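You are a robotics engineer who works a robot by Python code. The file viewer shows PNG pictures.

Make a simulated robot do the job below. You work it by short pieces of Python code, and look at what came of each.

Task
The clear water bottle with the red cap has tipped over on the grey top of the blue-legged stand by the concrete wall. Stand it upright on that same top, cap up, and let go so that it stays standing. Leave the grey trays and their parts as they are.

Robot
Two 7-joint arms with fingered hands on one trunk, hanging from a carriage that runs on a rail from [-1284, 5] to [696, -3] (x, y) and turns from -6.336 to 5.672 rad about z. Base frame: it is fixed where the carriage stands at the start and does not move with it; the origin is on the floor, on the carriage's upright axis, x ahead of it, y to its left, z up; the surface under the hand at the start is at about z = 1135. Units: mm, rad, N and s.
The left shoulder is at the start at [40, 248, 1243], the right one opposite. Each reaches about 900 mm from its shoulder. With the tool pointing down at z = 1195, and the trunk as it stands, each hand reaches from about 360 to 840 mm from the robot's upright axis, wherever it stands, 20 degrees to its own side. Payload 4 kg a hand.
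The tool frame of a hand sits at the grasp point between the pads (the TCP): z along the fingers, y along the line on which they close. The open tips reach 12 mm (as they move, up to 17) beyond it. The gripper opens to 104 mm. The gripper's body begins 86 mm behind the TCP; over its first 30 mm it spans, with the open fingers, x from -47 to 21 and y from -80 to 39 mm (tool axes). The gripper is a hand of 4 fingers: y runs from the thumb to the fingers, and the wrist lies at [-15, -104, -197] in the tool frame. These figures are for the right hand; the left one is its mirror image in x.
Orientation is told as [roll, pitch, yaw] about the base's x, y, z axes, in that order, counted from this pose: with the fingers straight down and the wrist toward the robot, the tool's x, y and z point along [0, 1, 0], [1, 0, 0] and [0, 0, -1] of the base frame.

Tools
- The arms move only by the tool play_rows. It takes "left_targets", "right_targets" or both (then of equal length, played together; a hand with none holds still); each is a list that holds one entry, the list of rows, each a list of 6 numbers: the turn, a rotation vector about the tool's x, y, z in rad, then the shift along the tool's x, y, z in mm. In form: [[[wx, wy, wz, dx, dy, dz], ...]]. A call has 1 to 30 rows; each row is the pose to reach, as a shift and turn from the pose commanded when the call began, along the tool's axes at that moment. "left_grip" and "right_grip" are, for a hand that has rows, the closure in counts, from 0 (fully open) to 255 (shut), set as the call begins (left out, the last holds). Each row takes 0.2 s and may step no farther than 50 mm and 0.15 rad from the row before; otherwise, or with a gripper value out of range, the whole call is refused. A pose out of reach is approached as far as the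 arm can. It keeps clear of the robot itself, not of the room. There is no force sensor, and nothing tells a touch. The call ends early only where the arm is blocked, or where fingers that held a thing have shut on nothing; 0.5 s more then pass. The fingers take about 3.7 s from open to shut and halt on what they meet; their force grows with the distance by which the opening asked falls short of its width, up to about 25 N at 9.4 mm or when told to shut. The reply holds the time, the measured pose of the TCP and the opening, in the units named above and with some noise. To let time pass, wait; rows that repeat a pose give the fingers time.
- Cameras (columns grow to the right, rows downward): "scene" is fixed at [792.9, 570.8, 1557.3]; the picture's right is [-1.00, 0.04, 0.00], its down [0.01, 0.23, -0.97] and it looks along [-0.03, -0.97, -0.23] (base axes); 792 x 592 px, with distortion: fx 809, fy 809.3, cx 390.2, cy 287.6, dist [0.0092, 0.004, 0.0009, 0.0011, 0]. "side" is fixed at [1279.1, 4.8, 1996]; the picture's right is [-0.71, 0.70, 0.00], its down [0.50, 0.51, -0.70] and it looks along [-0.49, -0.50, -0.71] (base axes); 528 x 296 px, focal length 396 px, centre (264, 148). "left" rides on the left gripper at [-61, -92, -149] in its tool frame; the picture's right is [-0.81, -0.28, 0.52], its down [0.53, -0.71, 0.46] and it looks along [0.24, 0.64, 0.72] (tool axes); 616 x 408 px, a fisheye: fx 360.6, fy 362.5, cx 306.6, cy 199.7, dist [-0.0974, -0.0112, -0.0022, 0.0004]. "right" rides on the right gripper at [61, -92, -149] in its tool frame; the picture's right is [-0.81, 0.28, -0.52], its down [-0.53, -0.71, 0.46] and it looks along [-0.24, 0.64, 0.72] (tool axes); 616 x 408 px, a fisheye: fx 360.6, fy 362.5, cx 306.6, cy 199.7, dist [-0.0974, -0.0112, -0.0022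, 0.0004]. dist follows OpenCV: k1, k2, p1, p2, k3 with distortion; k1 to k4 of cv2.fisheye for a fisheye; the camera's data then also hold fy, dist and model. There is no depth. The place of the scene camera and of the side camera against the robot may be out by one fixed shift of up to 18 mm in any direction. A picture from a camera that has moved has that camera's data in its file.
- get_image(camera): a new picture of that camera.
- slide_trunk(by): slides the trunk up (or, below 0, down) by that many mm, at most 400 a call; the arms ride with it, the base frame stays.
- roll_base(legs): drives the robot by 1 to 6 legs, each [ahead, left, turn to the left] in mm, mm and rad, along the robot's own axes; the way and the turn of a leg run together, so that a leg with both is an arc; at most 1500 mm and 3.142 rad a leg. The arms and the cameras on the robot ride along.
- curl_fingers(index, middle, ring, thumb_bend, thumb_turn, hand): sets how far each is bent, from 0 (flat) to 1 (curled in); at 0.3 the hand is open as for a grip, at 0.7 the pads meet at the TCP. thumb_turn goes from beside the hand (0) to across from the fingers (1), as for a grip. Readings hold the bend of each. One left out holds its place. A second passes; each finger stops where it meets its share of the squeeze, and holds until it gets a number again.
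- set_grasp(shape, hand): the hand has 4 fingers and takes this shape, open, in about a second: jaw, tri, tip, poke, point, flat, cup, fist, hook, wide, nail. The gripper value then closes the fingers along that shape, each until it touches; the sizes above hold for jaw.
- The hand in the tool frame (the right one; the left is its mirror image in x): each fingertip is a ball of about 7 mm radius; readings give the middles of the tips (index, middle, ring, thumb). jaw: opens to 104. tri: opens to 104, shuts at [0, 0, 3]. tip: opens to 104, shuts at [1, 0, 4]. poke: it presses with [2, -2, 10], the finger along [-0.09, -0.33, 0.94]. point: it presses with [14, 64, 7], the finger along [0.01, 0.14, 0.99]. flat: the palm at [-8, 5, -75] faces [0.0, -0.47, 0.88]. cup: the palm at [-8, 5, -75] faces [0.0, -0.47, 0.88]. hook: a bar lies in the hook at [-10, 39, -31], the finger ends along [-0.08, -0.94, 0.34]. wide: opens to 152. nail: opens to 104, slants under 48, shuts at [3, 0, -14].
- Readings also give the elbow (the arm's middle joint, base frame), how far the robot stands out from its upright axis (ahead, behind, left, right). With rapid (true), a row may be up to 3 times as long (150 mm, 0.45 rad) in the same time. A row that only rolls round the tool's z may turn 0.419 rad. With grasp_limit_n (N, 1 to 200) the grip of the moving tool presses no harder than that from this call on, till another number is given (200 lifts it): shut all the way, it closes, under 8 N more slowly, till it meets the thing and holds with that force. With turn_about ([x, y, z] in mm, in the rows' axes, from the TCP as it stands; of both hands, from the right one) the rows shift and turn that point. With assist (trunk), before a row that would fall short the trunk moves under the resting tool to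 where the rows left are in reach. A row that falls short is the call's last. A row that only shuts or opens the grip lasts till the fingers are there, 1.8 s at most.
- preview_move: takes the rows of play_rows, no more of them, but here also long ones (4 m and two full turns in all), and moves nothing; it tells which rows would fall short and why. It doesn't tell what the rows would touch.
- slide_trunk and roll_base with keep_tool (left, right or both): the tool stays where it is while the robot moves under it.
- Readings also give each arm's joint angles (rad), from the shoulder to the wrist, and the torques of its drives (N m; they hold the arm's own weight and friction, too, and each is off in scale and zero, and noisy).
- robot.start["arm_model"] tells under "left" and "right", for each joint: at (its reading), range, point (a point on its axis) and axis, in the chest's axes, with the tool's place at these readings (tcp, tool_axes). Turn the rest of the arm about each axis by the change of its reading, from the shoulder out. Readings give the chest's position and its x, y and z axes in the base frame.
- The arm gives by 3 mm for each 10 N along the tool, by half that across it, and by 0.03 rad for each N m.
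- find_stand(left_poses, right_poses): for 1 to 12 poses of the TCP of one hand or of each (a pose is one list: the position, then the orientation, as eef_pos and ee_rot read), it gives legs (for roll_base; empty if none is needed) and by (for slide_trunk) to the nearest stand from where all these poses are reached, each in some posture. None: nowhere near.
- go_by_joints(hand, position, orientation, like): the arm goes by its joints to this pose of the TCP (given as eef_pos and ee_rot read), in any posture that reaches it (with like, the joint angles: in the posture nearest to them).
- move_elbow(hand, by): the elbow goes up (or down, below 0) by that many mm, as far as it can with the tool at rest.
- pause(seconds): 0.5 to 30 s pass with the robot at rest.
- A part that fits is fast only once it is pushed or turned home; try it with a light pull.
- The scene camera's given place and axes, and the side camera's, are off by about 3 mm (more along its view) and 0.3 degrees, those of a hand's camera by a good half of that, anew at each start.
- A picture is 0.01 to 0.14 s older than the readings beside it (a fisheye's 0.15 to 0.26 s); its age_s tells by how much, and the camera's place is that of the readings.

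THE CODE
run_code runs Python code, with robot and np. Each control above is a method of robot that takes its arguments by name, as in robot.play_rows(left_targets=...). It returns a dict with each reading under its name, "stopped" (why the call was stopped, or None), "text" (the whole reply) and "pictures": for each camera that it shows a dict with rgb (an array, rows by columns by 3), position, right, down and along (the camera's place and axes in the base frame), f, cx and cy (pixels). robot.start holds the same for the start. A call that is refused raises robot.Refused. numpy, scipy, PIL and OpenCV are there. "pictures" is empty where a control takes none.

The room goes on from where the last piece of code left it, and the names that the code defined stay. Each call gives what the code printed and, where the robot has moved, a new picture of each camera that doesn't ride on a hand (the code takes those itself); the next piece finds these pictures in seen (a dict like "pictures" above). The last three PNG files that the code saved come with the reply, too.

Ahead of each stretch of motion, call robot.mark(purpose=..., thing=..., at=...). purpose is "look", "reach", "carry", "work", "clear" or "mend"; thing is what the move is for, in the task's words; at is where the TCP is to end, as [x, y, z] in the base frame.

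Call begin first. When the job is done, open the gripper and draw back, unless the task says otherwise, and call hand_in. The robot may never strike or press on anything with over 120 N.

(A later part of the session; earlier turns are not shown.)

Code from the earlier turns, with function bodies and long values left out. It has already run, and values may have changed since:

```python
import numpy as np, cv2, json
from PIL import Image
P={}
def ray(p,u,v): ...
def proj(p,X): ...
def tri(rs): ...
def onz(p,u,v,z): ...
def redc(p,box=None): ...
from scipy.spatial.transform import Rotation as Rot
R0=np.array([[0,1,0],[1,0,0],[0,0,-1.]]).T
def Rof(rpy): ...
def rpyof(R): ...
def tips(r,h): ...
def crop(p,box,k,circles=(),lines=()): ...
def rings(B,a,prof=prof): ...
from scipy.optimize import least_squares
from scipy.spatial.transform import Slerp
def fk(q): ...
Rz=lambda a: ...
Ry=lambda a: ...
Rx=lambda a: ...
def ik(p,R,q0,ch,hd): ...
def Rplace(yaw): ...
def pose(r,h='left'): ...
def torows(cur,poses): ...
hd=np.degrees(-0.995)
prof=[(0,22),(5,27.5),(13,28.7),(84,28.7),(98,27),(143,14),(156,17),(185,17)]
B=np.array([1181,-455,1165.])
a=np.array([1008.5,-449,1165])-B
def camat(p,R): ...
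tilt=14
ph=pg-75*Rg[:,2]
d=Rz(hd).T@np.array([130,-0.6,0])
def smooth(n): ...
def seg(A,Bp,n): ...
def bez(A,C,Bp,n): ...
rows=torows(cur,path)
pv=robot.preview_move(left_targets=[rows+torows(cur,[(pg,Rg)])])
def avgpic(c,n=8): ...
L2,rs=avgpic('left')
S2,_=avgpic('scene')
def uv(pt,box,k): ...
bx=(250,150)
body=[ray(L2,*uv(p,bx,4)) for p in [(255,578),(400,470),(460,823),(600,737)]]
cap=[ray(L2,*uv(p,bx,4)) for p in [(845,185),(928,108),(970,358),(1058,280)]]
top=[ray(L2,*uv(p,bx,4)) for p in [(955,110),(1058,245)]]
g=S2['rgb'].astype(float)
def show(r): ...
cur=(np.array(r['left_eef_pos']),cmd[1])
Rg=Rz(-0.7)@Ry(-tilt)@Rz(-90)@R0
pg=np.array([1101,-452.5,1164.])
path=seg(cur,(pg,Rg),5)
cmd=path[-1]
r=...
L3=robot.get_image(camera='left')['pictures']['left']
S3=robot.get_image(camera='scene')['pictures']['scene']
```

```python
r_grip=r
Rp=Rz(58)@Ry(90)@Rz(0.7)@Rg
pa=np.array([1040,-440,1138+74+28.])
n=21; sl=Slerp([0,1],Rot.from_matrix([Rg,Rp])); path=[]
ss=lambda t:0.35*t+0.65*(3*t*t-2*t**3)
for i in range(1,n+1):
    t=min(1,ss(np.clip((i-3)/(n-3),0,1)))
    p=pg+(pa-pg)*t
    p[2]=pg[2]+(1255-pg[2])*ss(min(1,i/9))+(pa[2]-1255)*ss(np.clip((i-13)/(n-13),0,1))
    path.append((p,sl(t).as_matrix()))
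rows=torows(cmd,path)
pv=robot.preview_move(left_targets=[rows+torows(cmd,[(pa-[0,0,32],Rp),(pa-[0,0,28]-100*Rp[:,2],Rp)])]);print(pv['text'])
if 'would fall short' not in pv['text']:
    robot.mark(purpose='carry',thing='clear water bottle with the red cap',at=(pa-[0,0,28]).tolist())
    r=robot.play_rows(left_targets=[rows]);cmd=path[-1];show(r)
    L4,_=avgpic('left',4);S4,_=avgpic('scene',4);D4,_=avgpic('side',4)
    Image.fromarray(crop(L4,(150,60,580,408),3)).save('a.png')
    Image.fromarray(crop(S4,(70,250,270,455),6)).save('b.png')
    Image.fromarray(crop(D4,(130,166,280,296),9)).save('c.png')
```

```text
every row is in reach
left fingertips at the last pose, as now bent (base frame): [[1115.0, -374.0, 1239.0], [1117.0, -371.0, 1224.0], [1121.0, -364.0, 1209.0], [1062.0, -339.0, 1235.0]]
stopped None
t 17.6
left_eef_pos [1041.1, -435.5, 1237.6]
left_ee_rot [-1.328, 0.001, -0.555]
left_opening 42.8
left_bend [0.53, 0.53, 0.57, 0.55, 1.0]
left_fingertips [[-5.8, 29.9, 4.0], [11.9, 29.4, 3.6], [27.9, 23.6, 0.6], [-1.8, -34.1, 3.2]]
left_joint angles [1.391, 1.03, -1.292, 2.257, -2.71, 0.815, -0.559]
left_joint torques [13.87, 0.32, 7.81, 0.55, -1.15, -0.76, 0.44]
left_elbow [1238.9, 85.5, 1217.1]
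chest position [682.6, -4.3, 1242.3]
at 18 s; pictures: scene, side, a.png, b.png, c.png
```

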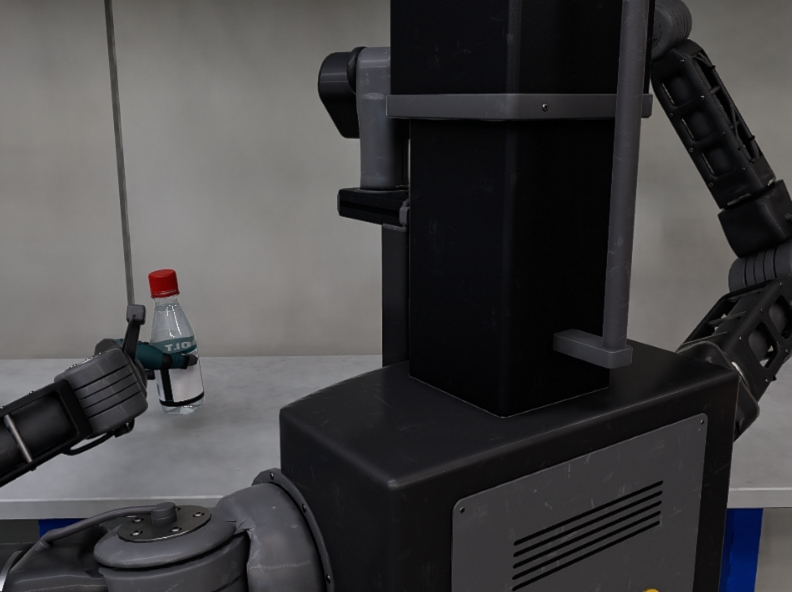

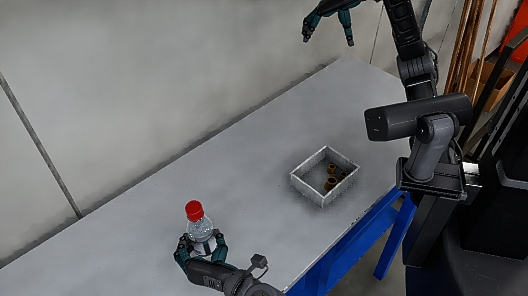

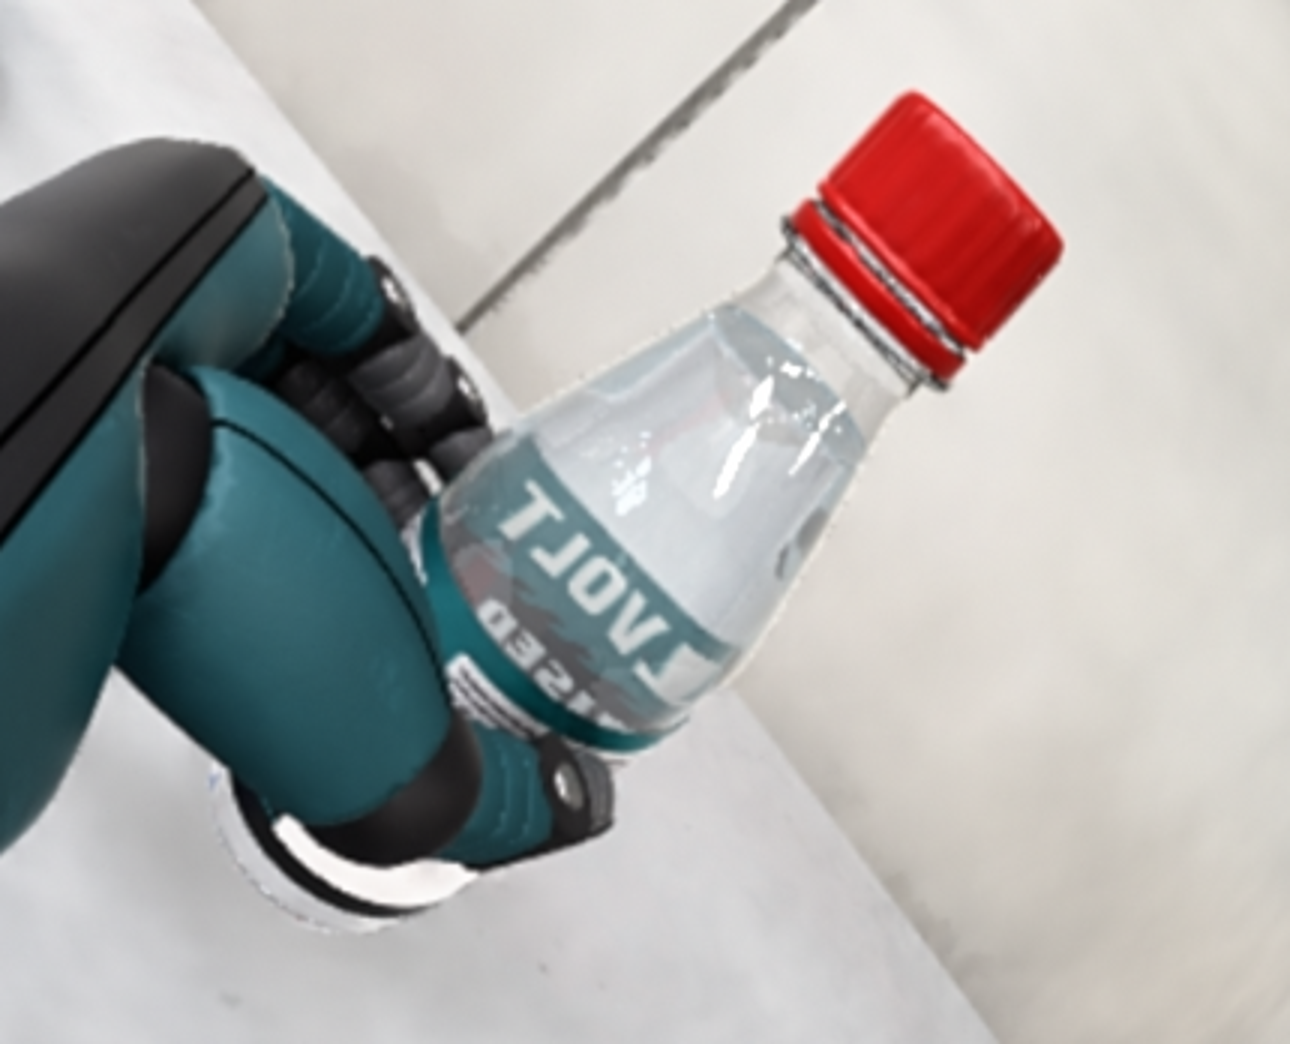

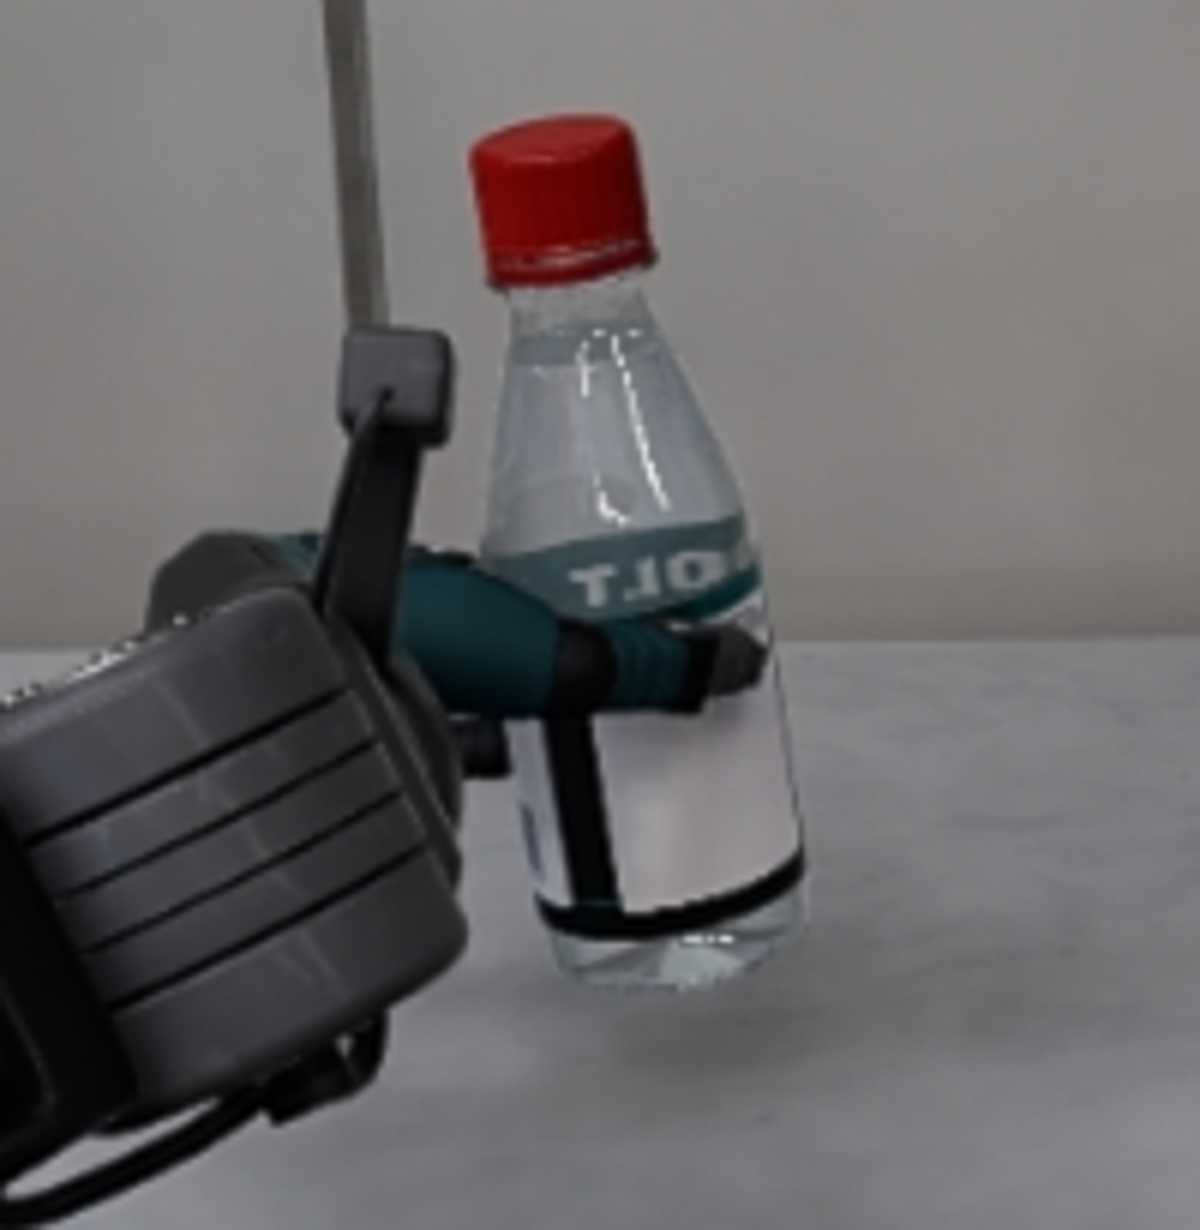

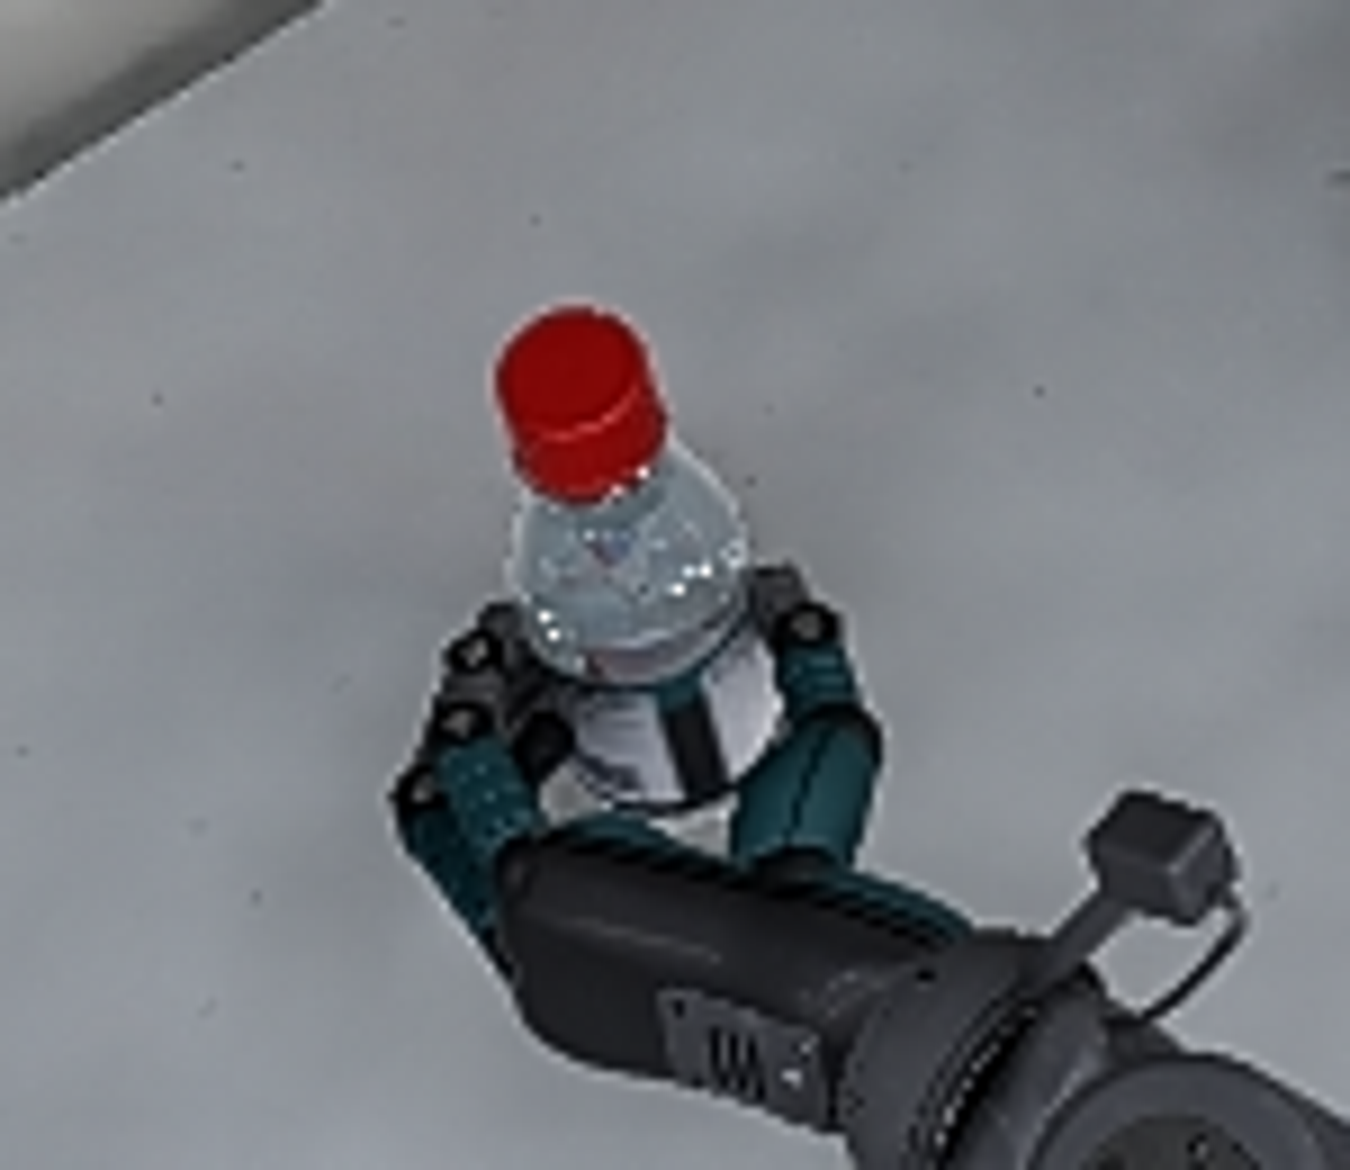

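```python
def ringd(p,C,ax,rad,pts):
    u=np.cross(ax,[0.01,1,0.]);u/=np.linalg.norm(u);v=np.cross(ax,u);t=np.linspace(0,2*np.pi,181)[:,None]
    Q=proj(p,C+rad*(np.cos(t)*u+np.sin(t)*v));out=[]
    A=Q[:-1];D=Q[1:]-A
    for q in pts:
        tt=np.clip(((q-A)*D).sum(1)/(D*D).sum(1),0,1);E=q-(A+tt[:,None]*D);i=np.argmin((E*E).sum(1))
        out.append((D[i,0]*E[i,1]-D[i,1]*E[i,0])/np.linalg.norm(D[i]))
    return out
def obsres(p,box,k,ob,T,ax,sh):
    rb,rcap,hlt,hlb=sh;res=[];U=lambda L:np.array([uv(q,box,k) for q in L])
    for key,rad in [('cap',rcap),('body',rb)]:
        for q in U(ob.get(key,[])):
            o,d=ray(p,*q);n=np.cross(d,ax);n/=np.linalg.norm(n);res.append((abs((o-T)@n)-rad)*p['f']/np.linalg.norm(T-o))
    if 'top' in ob: res+=list(proj(p,T)[0]-U([ob['top']])[0])
    if 'toprim' in ob: res+=ringd(p,T,ax,rcap-1.5,U(ob['toprim']))
    if 'lt' in ob: res+=ringd(p,T-hlt*ax,ax,rb,U(ob['lt']))
    if 'lb' in ob: res+=ringd(p,T-hlb*ax,ax,rb,U(ob['lb']))
    return np.array(res)
oS=dict(cap=[(471,165),(486,265),(633,135),(651,235)],body=[(510,740),(533,890),(768,600),(803,850)],top=(552,140),lb=[(600,938),(700,930),(770,902)])
oD=dict(cap=[(497,395),(515,465),(648,355),(666,420)],body=[(783,700)],top=(572,370),lb=[(620,808),(680,810),(725,795)],lt=[(620,685),(690,668),(735,620)])
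oL=dict(cap=[(822,182),(897,100),(985,343),(1060,258)],lt=[(440,510),(448,580),(492,650),(560,708),(630,735),(680,722)],lb=[(237,800),(290,875),(350,910),(400,917)],toprim=[(960,122),(1020,185)])
def unit(v): v=np.array(v,float);return v/np.linalg.norm(v)
def f(x,w=(1,1,.7)):
    T=x[:3];ax=unit([x[3],x[4],1]);sh=x[5:9];d=x[9:12]
    return np.r_[w[0]*obsres(S4,(70,250),6,oS,T,ax,sh),w[1]*obsres(D4,(130,166),9,oD,T,ax,sh),w[2]*obsres(L4,(150,60),3,oL,T+d,ax,sh),0.02*(d-[-3,-3,4])]
x0=np.r_[1052,-420,1345,.08,.1,28.7,16.8,101,172,-3,-3,4]
for w in [(1,1,.5),(1,1,.01),(.02,.02,1)]:
    o=least_squares(f,x0,args=(w,),x_scale=[1,1,1,.01,.01]+[1]*7);x=o.x
    print(w,'T',x[:3],'lean',np.degrees(x[3:5]),'shape',x[5:9],'d',x[9:],'rms',o.fun.std().round(2),'base',x[:3]-186*unit([x[3],x[4],1]))
    if w[2]==.5: xb=x.copy()
ax4=unit([xb[3],xb[4],1]);T4=xb[:3];d4=xb[9:];shp=xb[5:9]
Lb=185
prof=[(0,21),(5,27),(Lb-shp[3],shp[0]),(Lb-shp[2],shp[0]),(Lb-29,shp[1]),(Lb,shp[1]-1.5)]
Image.fromarray(crop(L4,(150,60,580,408),3,lines=rings(T4+d4-Lb*ax4,ax4,prof))).save('a.png')
Image.fromarray(crop(S4,(120,260,230,430),7,lines=rings(T4-Lb*ax4,ax4,prof))).save('b.png')
# the lying bottle gives the height of the top in the fixed cameras' frame
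oS0=dict(cap=[(1040,322),(1130,321),(1040,476),(1130,474)],body=[(410,274),(680,271),(380,541),(680,535)],lb=[(327,380),(327,450),(340,510)],lt=[(670,380),(670,450)])
oD0=dict(cap=[(765,285),(825,237),(835,385),(900,332)],body=[(290,590),(490,437),(430,780),(625,620)],lb=[(300,648),(375,748)],lt=[(560,463),(620,550)])
def g(x):
    T=x[:3];ax=unit([-1,x[3],0])
    return np.r_[obsres(P['scene'],(20,340),6,oS0,T,ax,shp),obsres(P['side'],(120,206),9,oD0,T,ax,shp)]
o=least_squares(g,[994,-445,1163,0.02]);print(o.x[:3],np.degrees(o.x[3]),o.fun.round(1),'table',o.x[2]-shp[0])
a0=unit([-1,o.x[3],0]);ztab=o.x[2]-shp[0]
Image.fromarray(np.vstack([crop(S2,(50,370,230,445),7,lines=rings(o.x[:3]-Lb*a0,a0,prof)),crop(P['side'],(120,216,260,296),9,lines=rings(o.x[:3]-Lb*a0,a0,prof))])).save('c.png')
```

```text
(1, 1, 0.5) T [1046.1 -435.9 1342.7] lean [4.4 3.2] shape [ 28.7  17.   99.3 170.4] d [-2.1 -1.7  9.5] rms 0.25 base [1031.9 -446.2 1157.5]
(1, 1, 0.01) T [1046.2 -435.9 1342.5] lean [4.4 3.3] shape [ 29.   17.1  98.7 170.1] d [-2.3 -2.8  8.3] rms 0.18 base [1031.9 -446.5 1157.3]
(0.02, 0.02, 1) T [1046.3 -435.1 1345.7] lean [4.4 3.3] shape [ 28.4  17.1 100.7 173.1] d [-2.3 -3.7  6.7] rms 0.21 base [1032.2 -445.7 1160.6]
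[ 993.9 -448.3 1159.2] -0.15822218848634287 [-0.3 -0.3  0.1 -0.   0.3  0.2  0.1 -0.  -0.5 -0.6  0.8  0.6  0.3 -0.2
 -0.1 -0.4 -0.4  0.2  0.1  0.   0.   0.4  0.8  0.9  1.2] table 1130.507355413441
at 18 s; pictures: a.png, b.png, c.png
```

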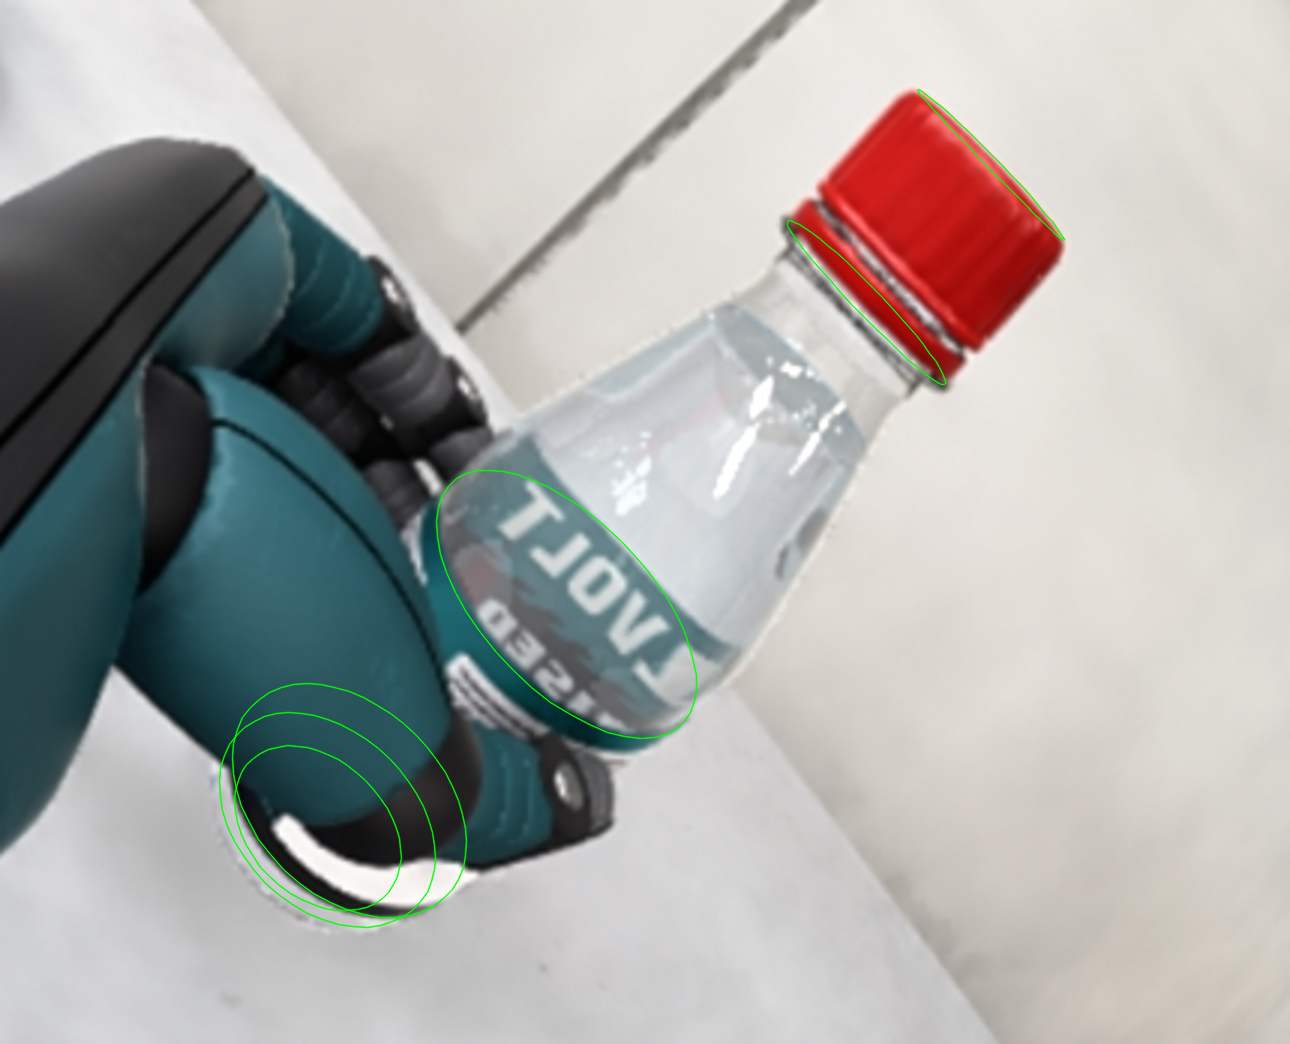

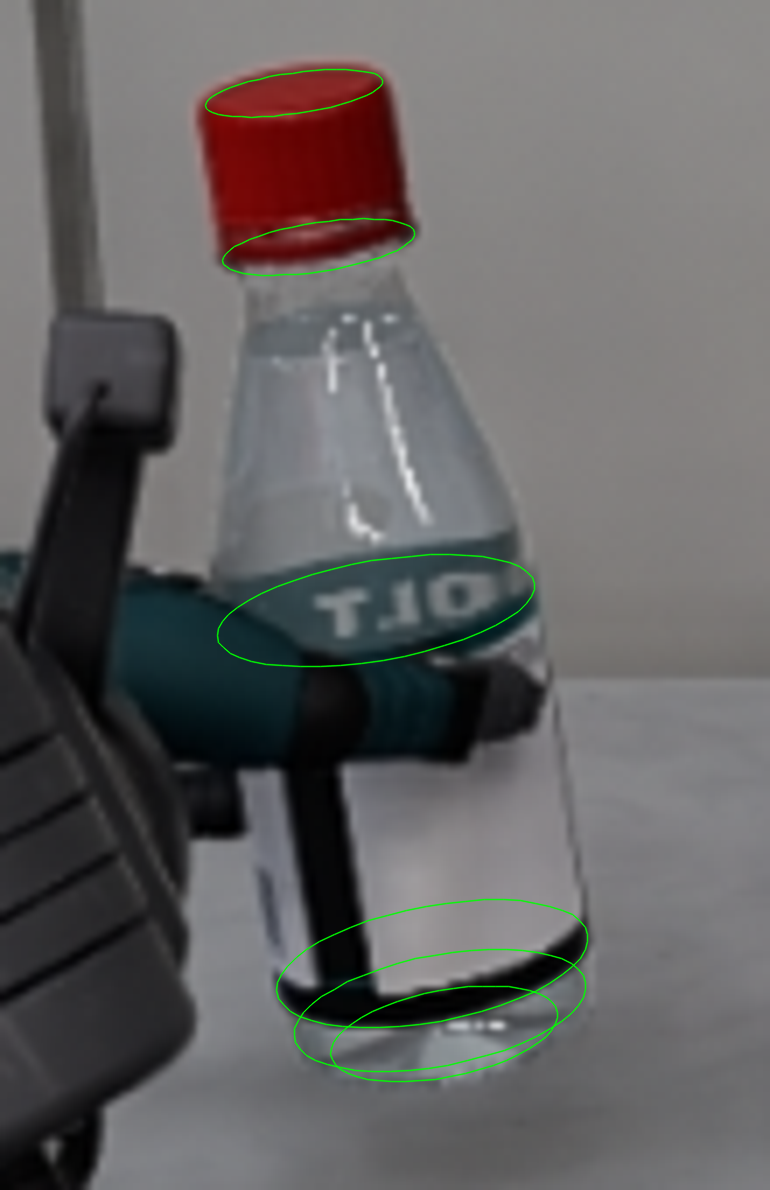

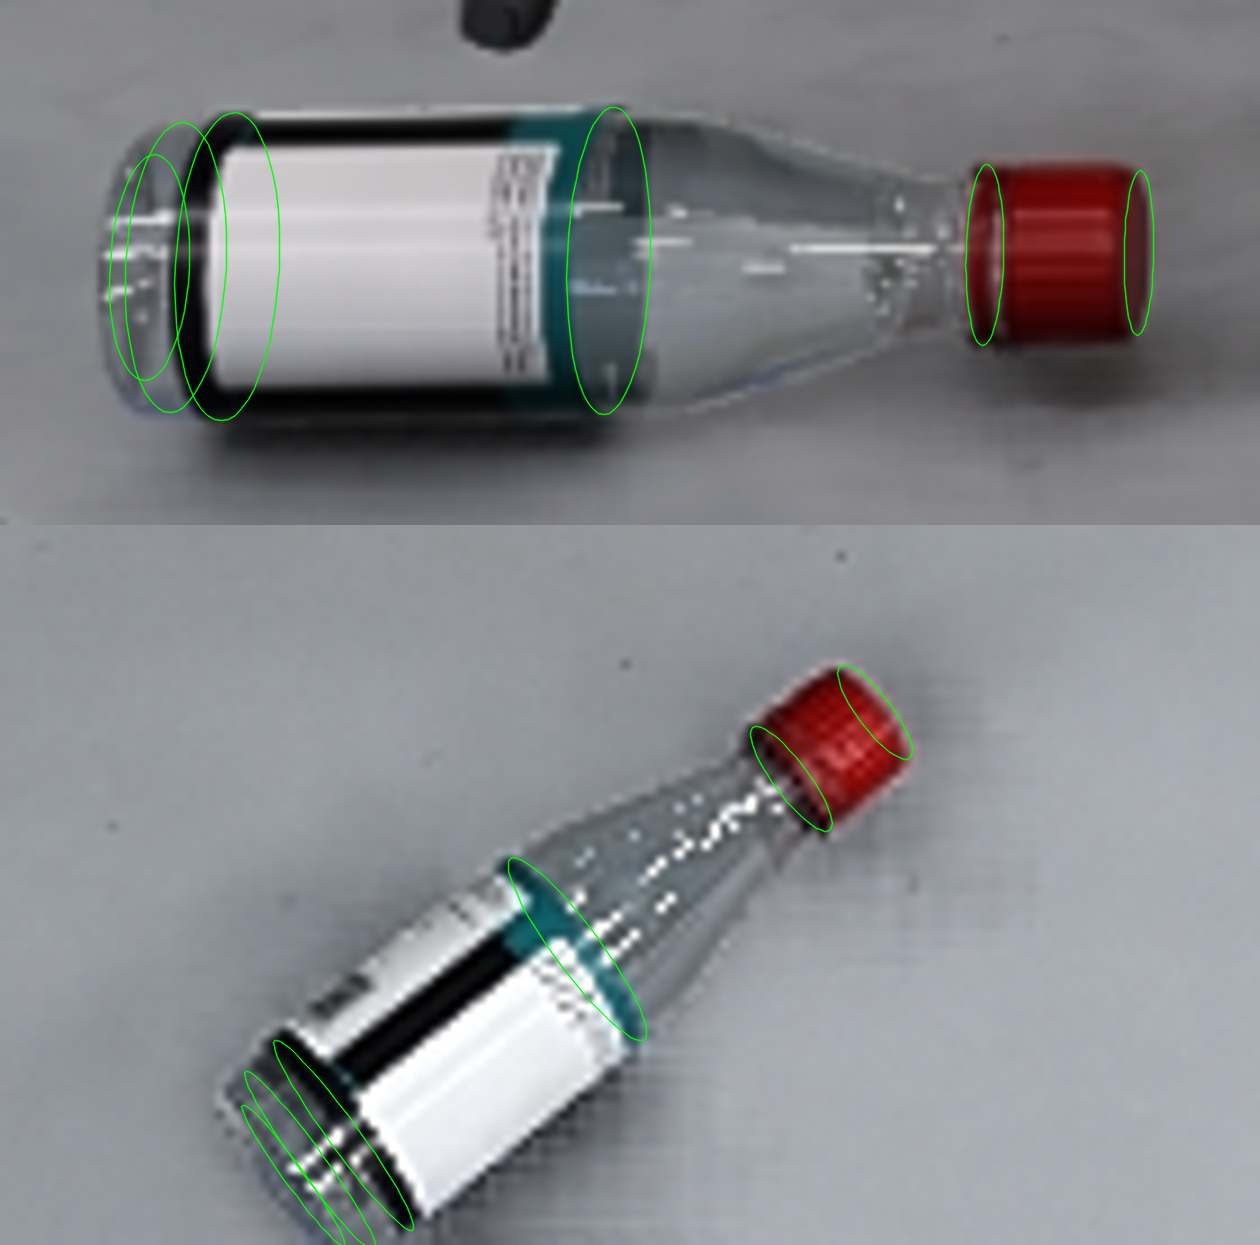

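```python
w=np.cross(ax4,[0,0,1]);w=unit(w)*np.arcsin(np.linalg.norm(w))
path=[(cmd[0]-[0,0,dz],Rot.from_rotvec(w*t).as_matrix()@cmd[1]) for dz,t in [(5,.3),(12,.7),(18,1),(22.5,1),(25,1),(26.5,1)]]
robot.mark(purpose='carry',thing='clear water bottle with the red cap',at=path[-1][0].tolist())
r=robot.play_rows(left_targets=[torows(cmd,path)]);cmd=path[-1];show(r)
L5,_=avgpic('left',4);S5,_=avgpic('scene',4);D5,_=avgpic('side',4)
Lb=187
prof=[(0,21),(5,27),(Lb-shp[3],shp[0]),(Lb-shp[2],shp[0]),(Lb-29,shp[1]),(Lb,shp[1]-1.5)]
def capc(S,D): return tri([ray(S,*redc(S,(100,240,260,360))[:2]),ray(D,*redc(D,(150,170,260,260))[:2])])
c4=capc(S4,D4);c5=capc(S5,D5);print(c4,c5)
T5=c5[0]+(T4-c4[0])-14*ax4+[0,0,14];print('top',T5,'base z',T5[2]-Lb,'table',ztab)
Z=np.array([0,0,1.])
Image.fromarray(crop(L5,(150,60,580,408),3,lines=rings(T5+d4-Lb*Z,Z,prof))).save('a.png')
Image.fromarray(crop(S5,(120,275,230,445),7,lines=rings(T5-Lb*Z,Z,prof))).save('b.png')
Image.fromarray(crop(S5,(60,275,240,465),6)).save('c.png')
```

```text
stopped None
t 19.3
left_eef_pos [1041.0, -436.3, 1213.2]
left_ee_rot [-1.244, -0.035, -0.556]
left_opening 42.8
left_bend [0.53, 0.53, 0.57, 0.55, 1.0]
left_fingertips [[-5.8, 29.9, 4.0], [11.9, 29.4, 3.6], [28.3, 24.4, -0.4], [-0.2, -34.2, 1.9]]
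left_joint angles [1.384, 1.026, -1.328, 2.258, -2.721, 0.841, -0.628]
left_joint torques [13.7, 0.46, 7.67, 0.65, -1.08, -0.74, 0.35]
left_elbow [1237.5, 80.9, 1212.1]
chest position [682.6, -4.3, 1242.3]
(array([1046.2, -435.2, 1329.9]), [0.0, 0.0]) (array([1038.4, -438.2, 1303.5]), [0.0, 0.0])
top [1037.3 -439.7 1316.3] base z 1129.3261309279462 table 1130.507355413441
at 19 s; pictures: scene, side, a.png, b.png, c.png
```

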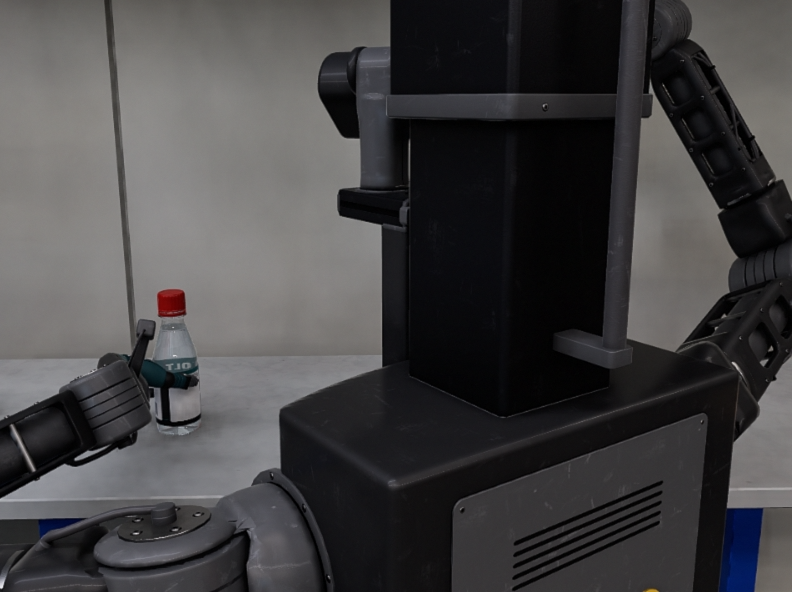

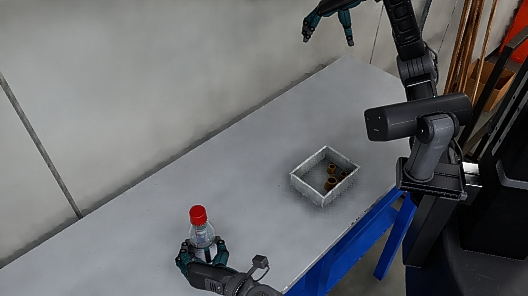

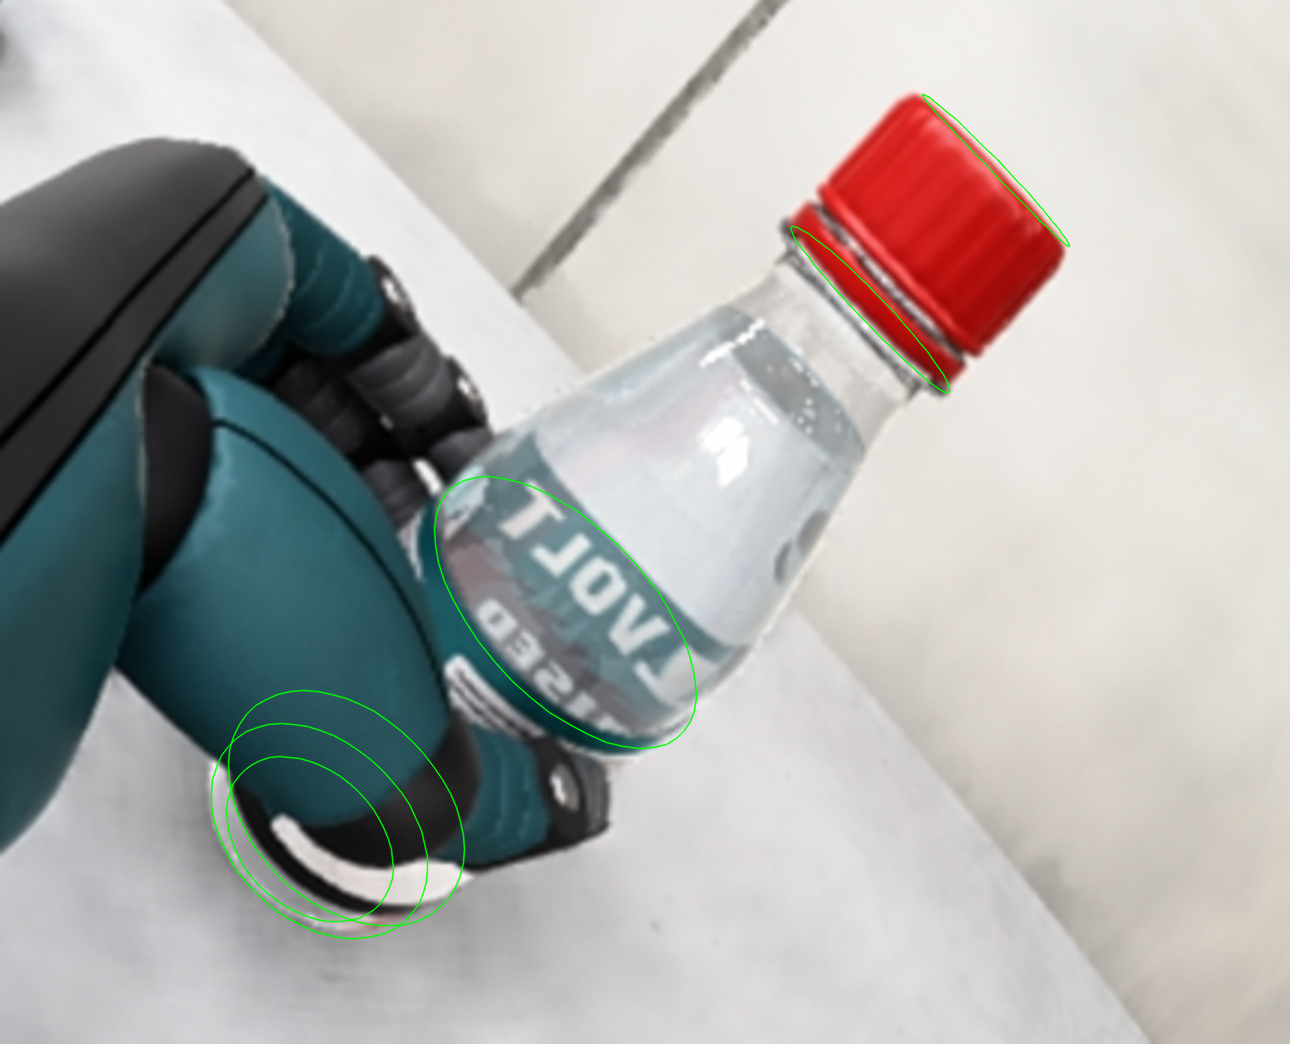

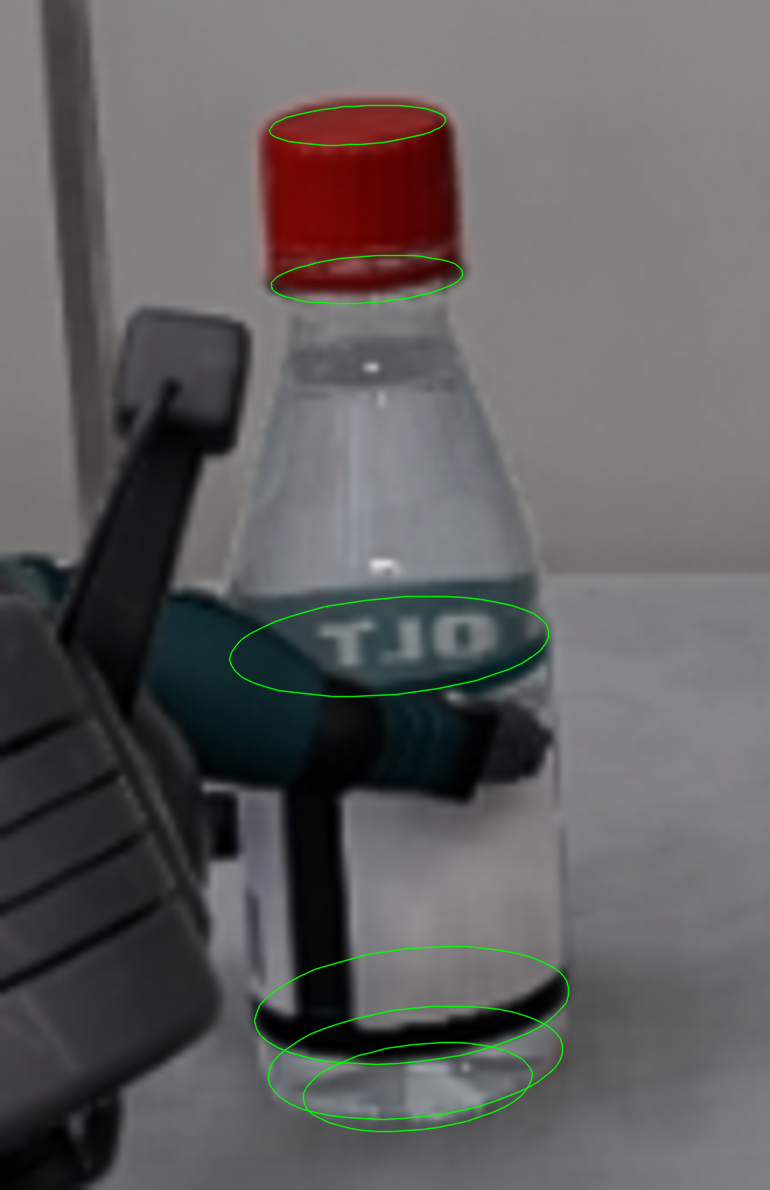

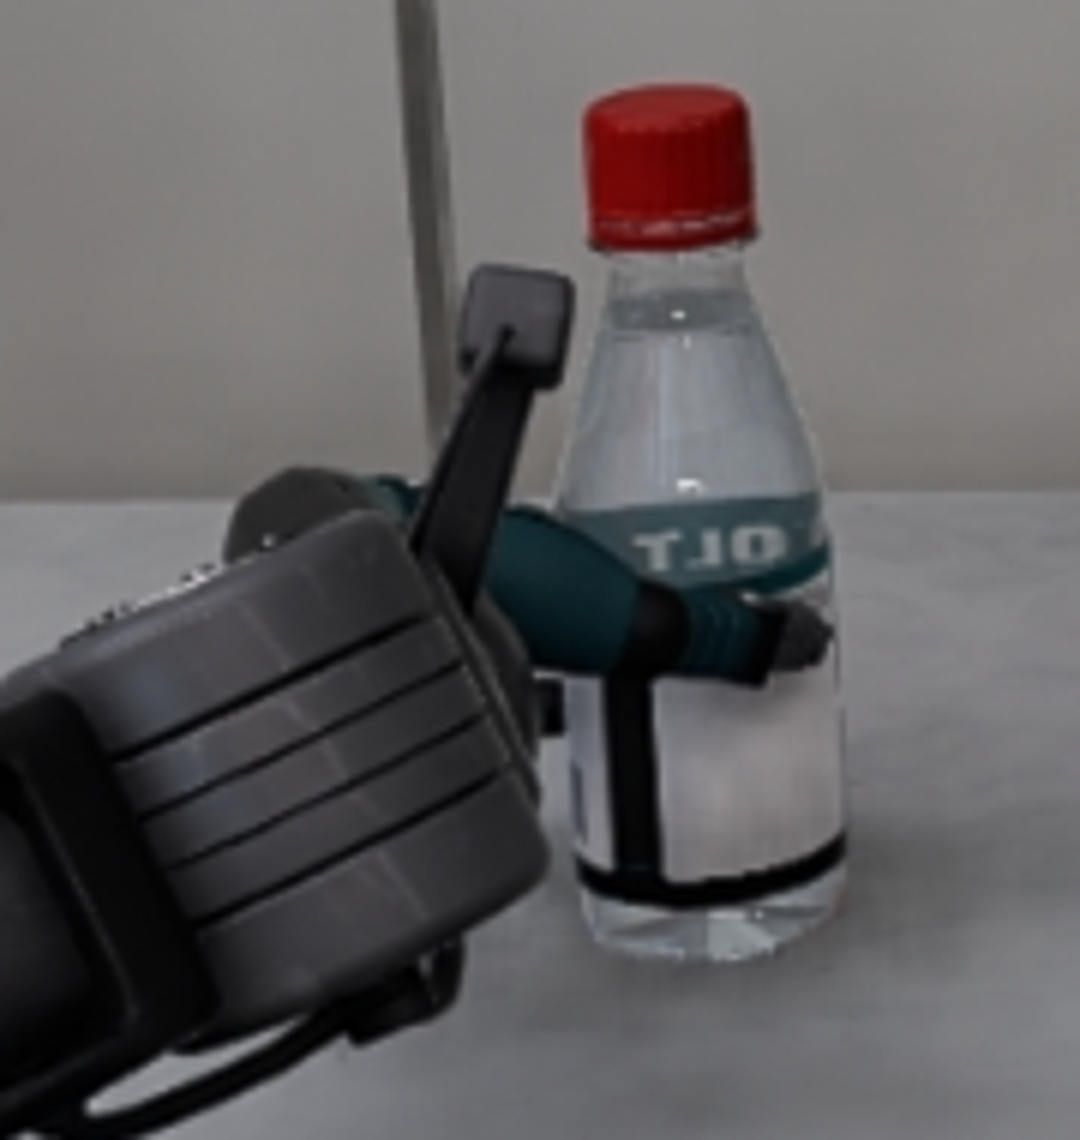

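```python
zt=1137
for nm,p,box,k,pts in [('L2',L2,(250,150),4,[(717,52),(490,190),(1082,437)]),('L3',L3,(150,60),3,[(728,120),(1088,440),(686,8),(193,967)]),('L4',L4,(150,60),3,[(545,967),(231,998)]),('L5',L5,(150,60),3,[(656,925),(790,775),(333,978)]),('D4',D4,(130,166),9,[(158,398),(238,165),(535,218),(1038,391),(750,482),(768,408)])]:
    print(nm,[onz(p,*uv(q,box,k),zt if nm!='D4' else 1131)[:2].round(0).tolist() for q in pts])
rr=[ray(L2,*uv((717,52),(250,150),4)),ray(L3,*uv((728,120),(150,60),3)),ray(L4,*uv((545,967),(150,60),3)),ray(L5,*uv((656,925),(150,60),3))]
print(tri(rr))
print('base z in hand-camera frame',(T5+d4)[2]-Lb)
oL3=dict(cap=[(825,172),(895,105),(985,345),(1052,275)],body=[(388,500),(640,738)],lt=[(413,500),(440,585),(500,660),(560,712),(620,735)],lb=[(175,760),(200,830),(260,900),(330,920)],toprim=[(960,115),(1025,185)])
def g(x): return obsres(L3,(150,60),3,oL3,x[:3],unit([-1,x[3],x[4]]),shp)
o=least_squares(g,[990,-448,1165,0,0]);print(o.x[:3],np.degrees(o.x[3:]),o.fun.std().round(2),'axis z at label',(o.x[:3]-135*unit([-1,*o.x[3:]]))[2])
```

```text
L2 [[1018.0, -529.0], [1074.0, -543.0], [1004.0, -420.0]]
L3 [[1019.0, -527.0], [1006.0, -420.0], [1008.0, -565.0], [1258.0, -440.0]]
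L4 [[956.0, -515.0], [1008.0, -420.0]]
L5 [[957.0, -515.0], [942.0, -637.0], [1008.0, -420.0]]
D4 [[1064.0, -656.0], [997.0, -714.0], [944.0, -632.0], [877.0, -475.0], [958.0, -510.0], [938.0, -527.0]]
(array([ 997.8, -433.1, 1221.4]), [29.5, 16.0, 17.6, 21.5])
base z in hand-camera frame 1138.8721213754152
[ 990.3 -452.5 1160.9] [-2.1 -1.5] 0.74 axis z at label 1164.4449686559703
at 19 s; pictures: none, as the robot has not moved
```

```python
print(tri([ray(L2,*uv((1082,437),(250,150),4)),ray(L3,*uv((1088,440),(150,60),3)),ray(L4,*uv((231,998),(150,60),3)),ray(L5,*uv((333,978),(150,60),3))]))
path=[(cmd[0]-[0,0,dz],cmd[1]) for dz in (2,3.8)]
robot.mark(purpose='carry',thing='clear water bottle with the red cap',at=path[-1][0].tolist())
r=robot.play_rows(left_targets=[torows(cmd,path)]);cmd=path[-1];show(r)
L6,_=avgpic('left',4);S6,_=avgpic('scene',4);D6,_=avgpic('side',4)
print(c5,capc(S6,D6)); print(redc(L5,(380,70,530,210)),redc(L6,(380,70,530,210)))
Image.fromarray(np.hstack([crop(S5,(130,275,220,450),6),crop(S6,(130,275,220,450),6)])).save('a.png')
```

```text
(array([1006.3, -421.8, 1133.7]), [2.5, 1.2, 1.7, 1.8])
stopped None
t 19.8
left_eef_pos [1040.9, -436.8, 1210.0]
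left_ee_rot [-1.246, -0.037, -0.557]
left_opening 42.8
left_bend [0.53, 0.53, 0.57, 0.55, 1.0]
left_fingertips [[-5.8, 29.9, 4.0], [11.9, 29.4, 3.6], [28.3, 24.4, -0.4], [-0.2, -34.2, 1.9]]
left_joint angles [1.377, 1.023, -1.328, 2.255, -2.731, 0.838, -0.623]
left_joint torques [12.33, -0.15, 6.67, 0.67, -0.84, -0.53, 0.3]
left_elbow [1236.8, 77.4, 1213.8]
chest position [682.7, -4.5, 1242.4]
(array([1038.4, -438.2, 1303.5]), [0.0, 0.0]) (array([1038.9, -439.7, 1301.8]), [0.1, 0.1])
(np.float64(459.7996519469219), np.float64(138.2973678485969), 4597) (np.float64(459.7810599478714), np.float64(138.247393570808), 4604)
at 20 s; pictures: scene, side, a.png
```

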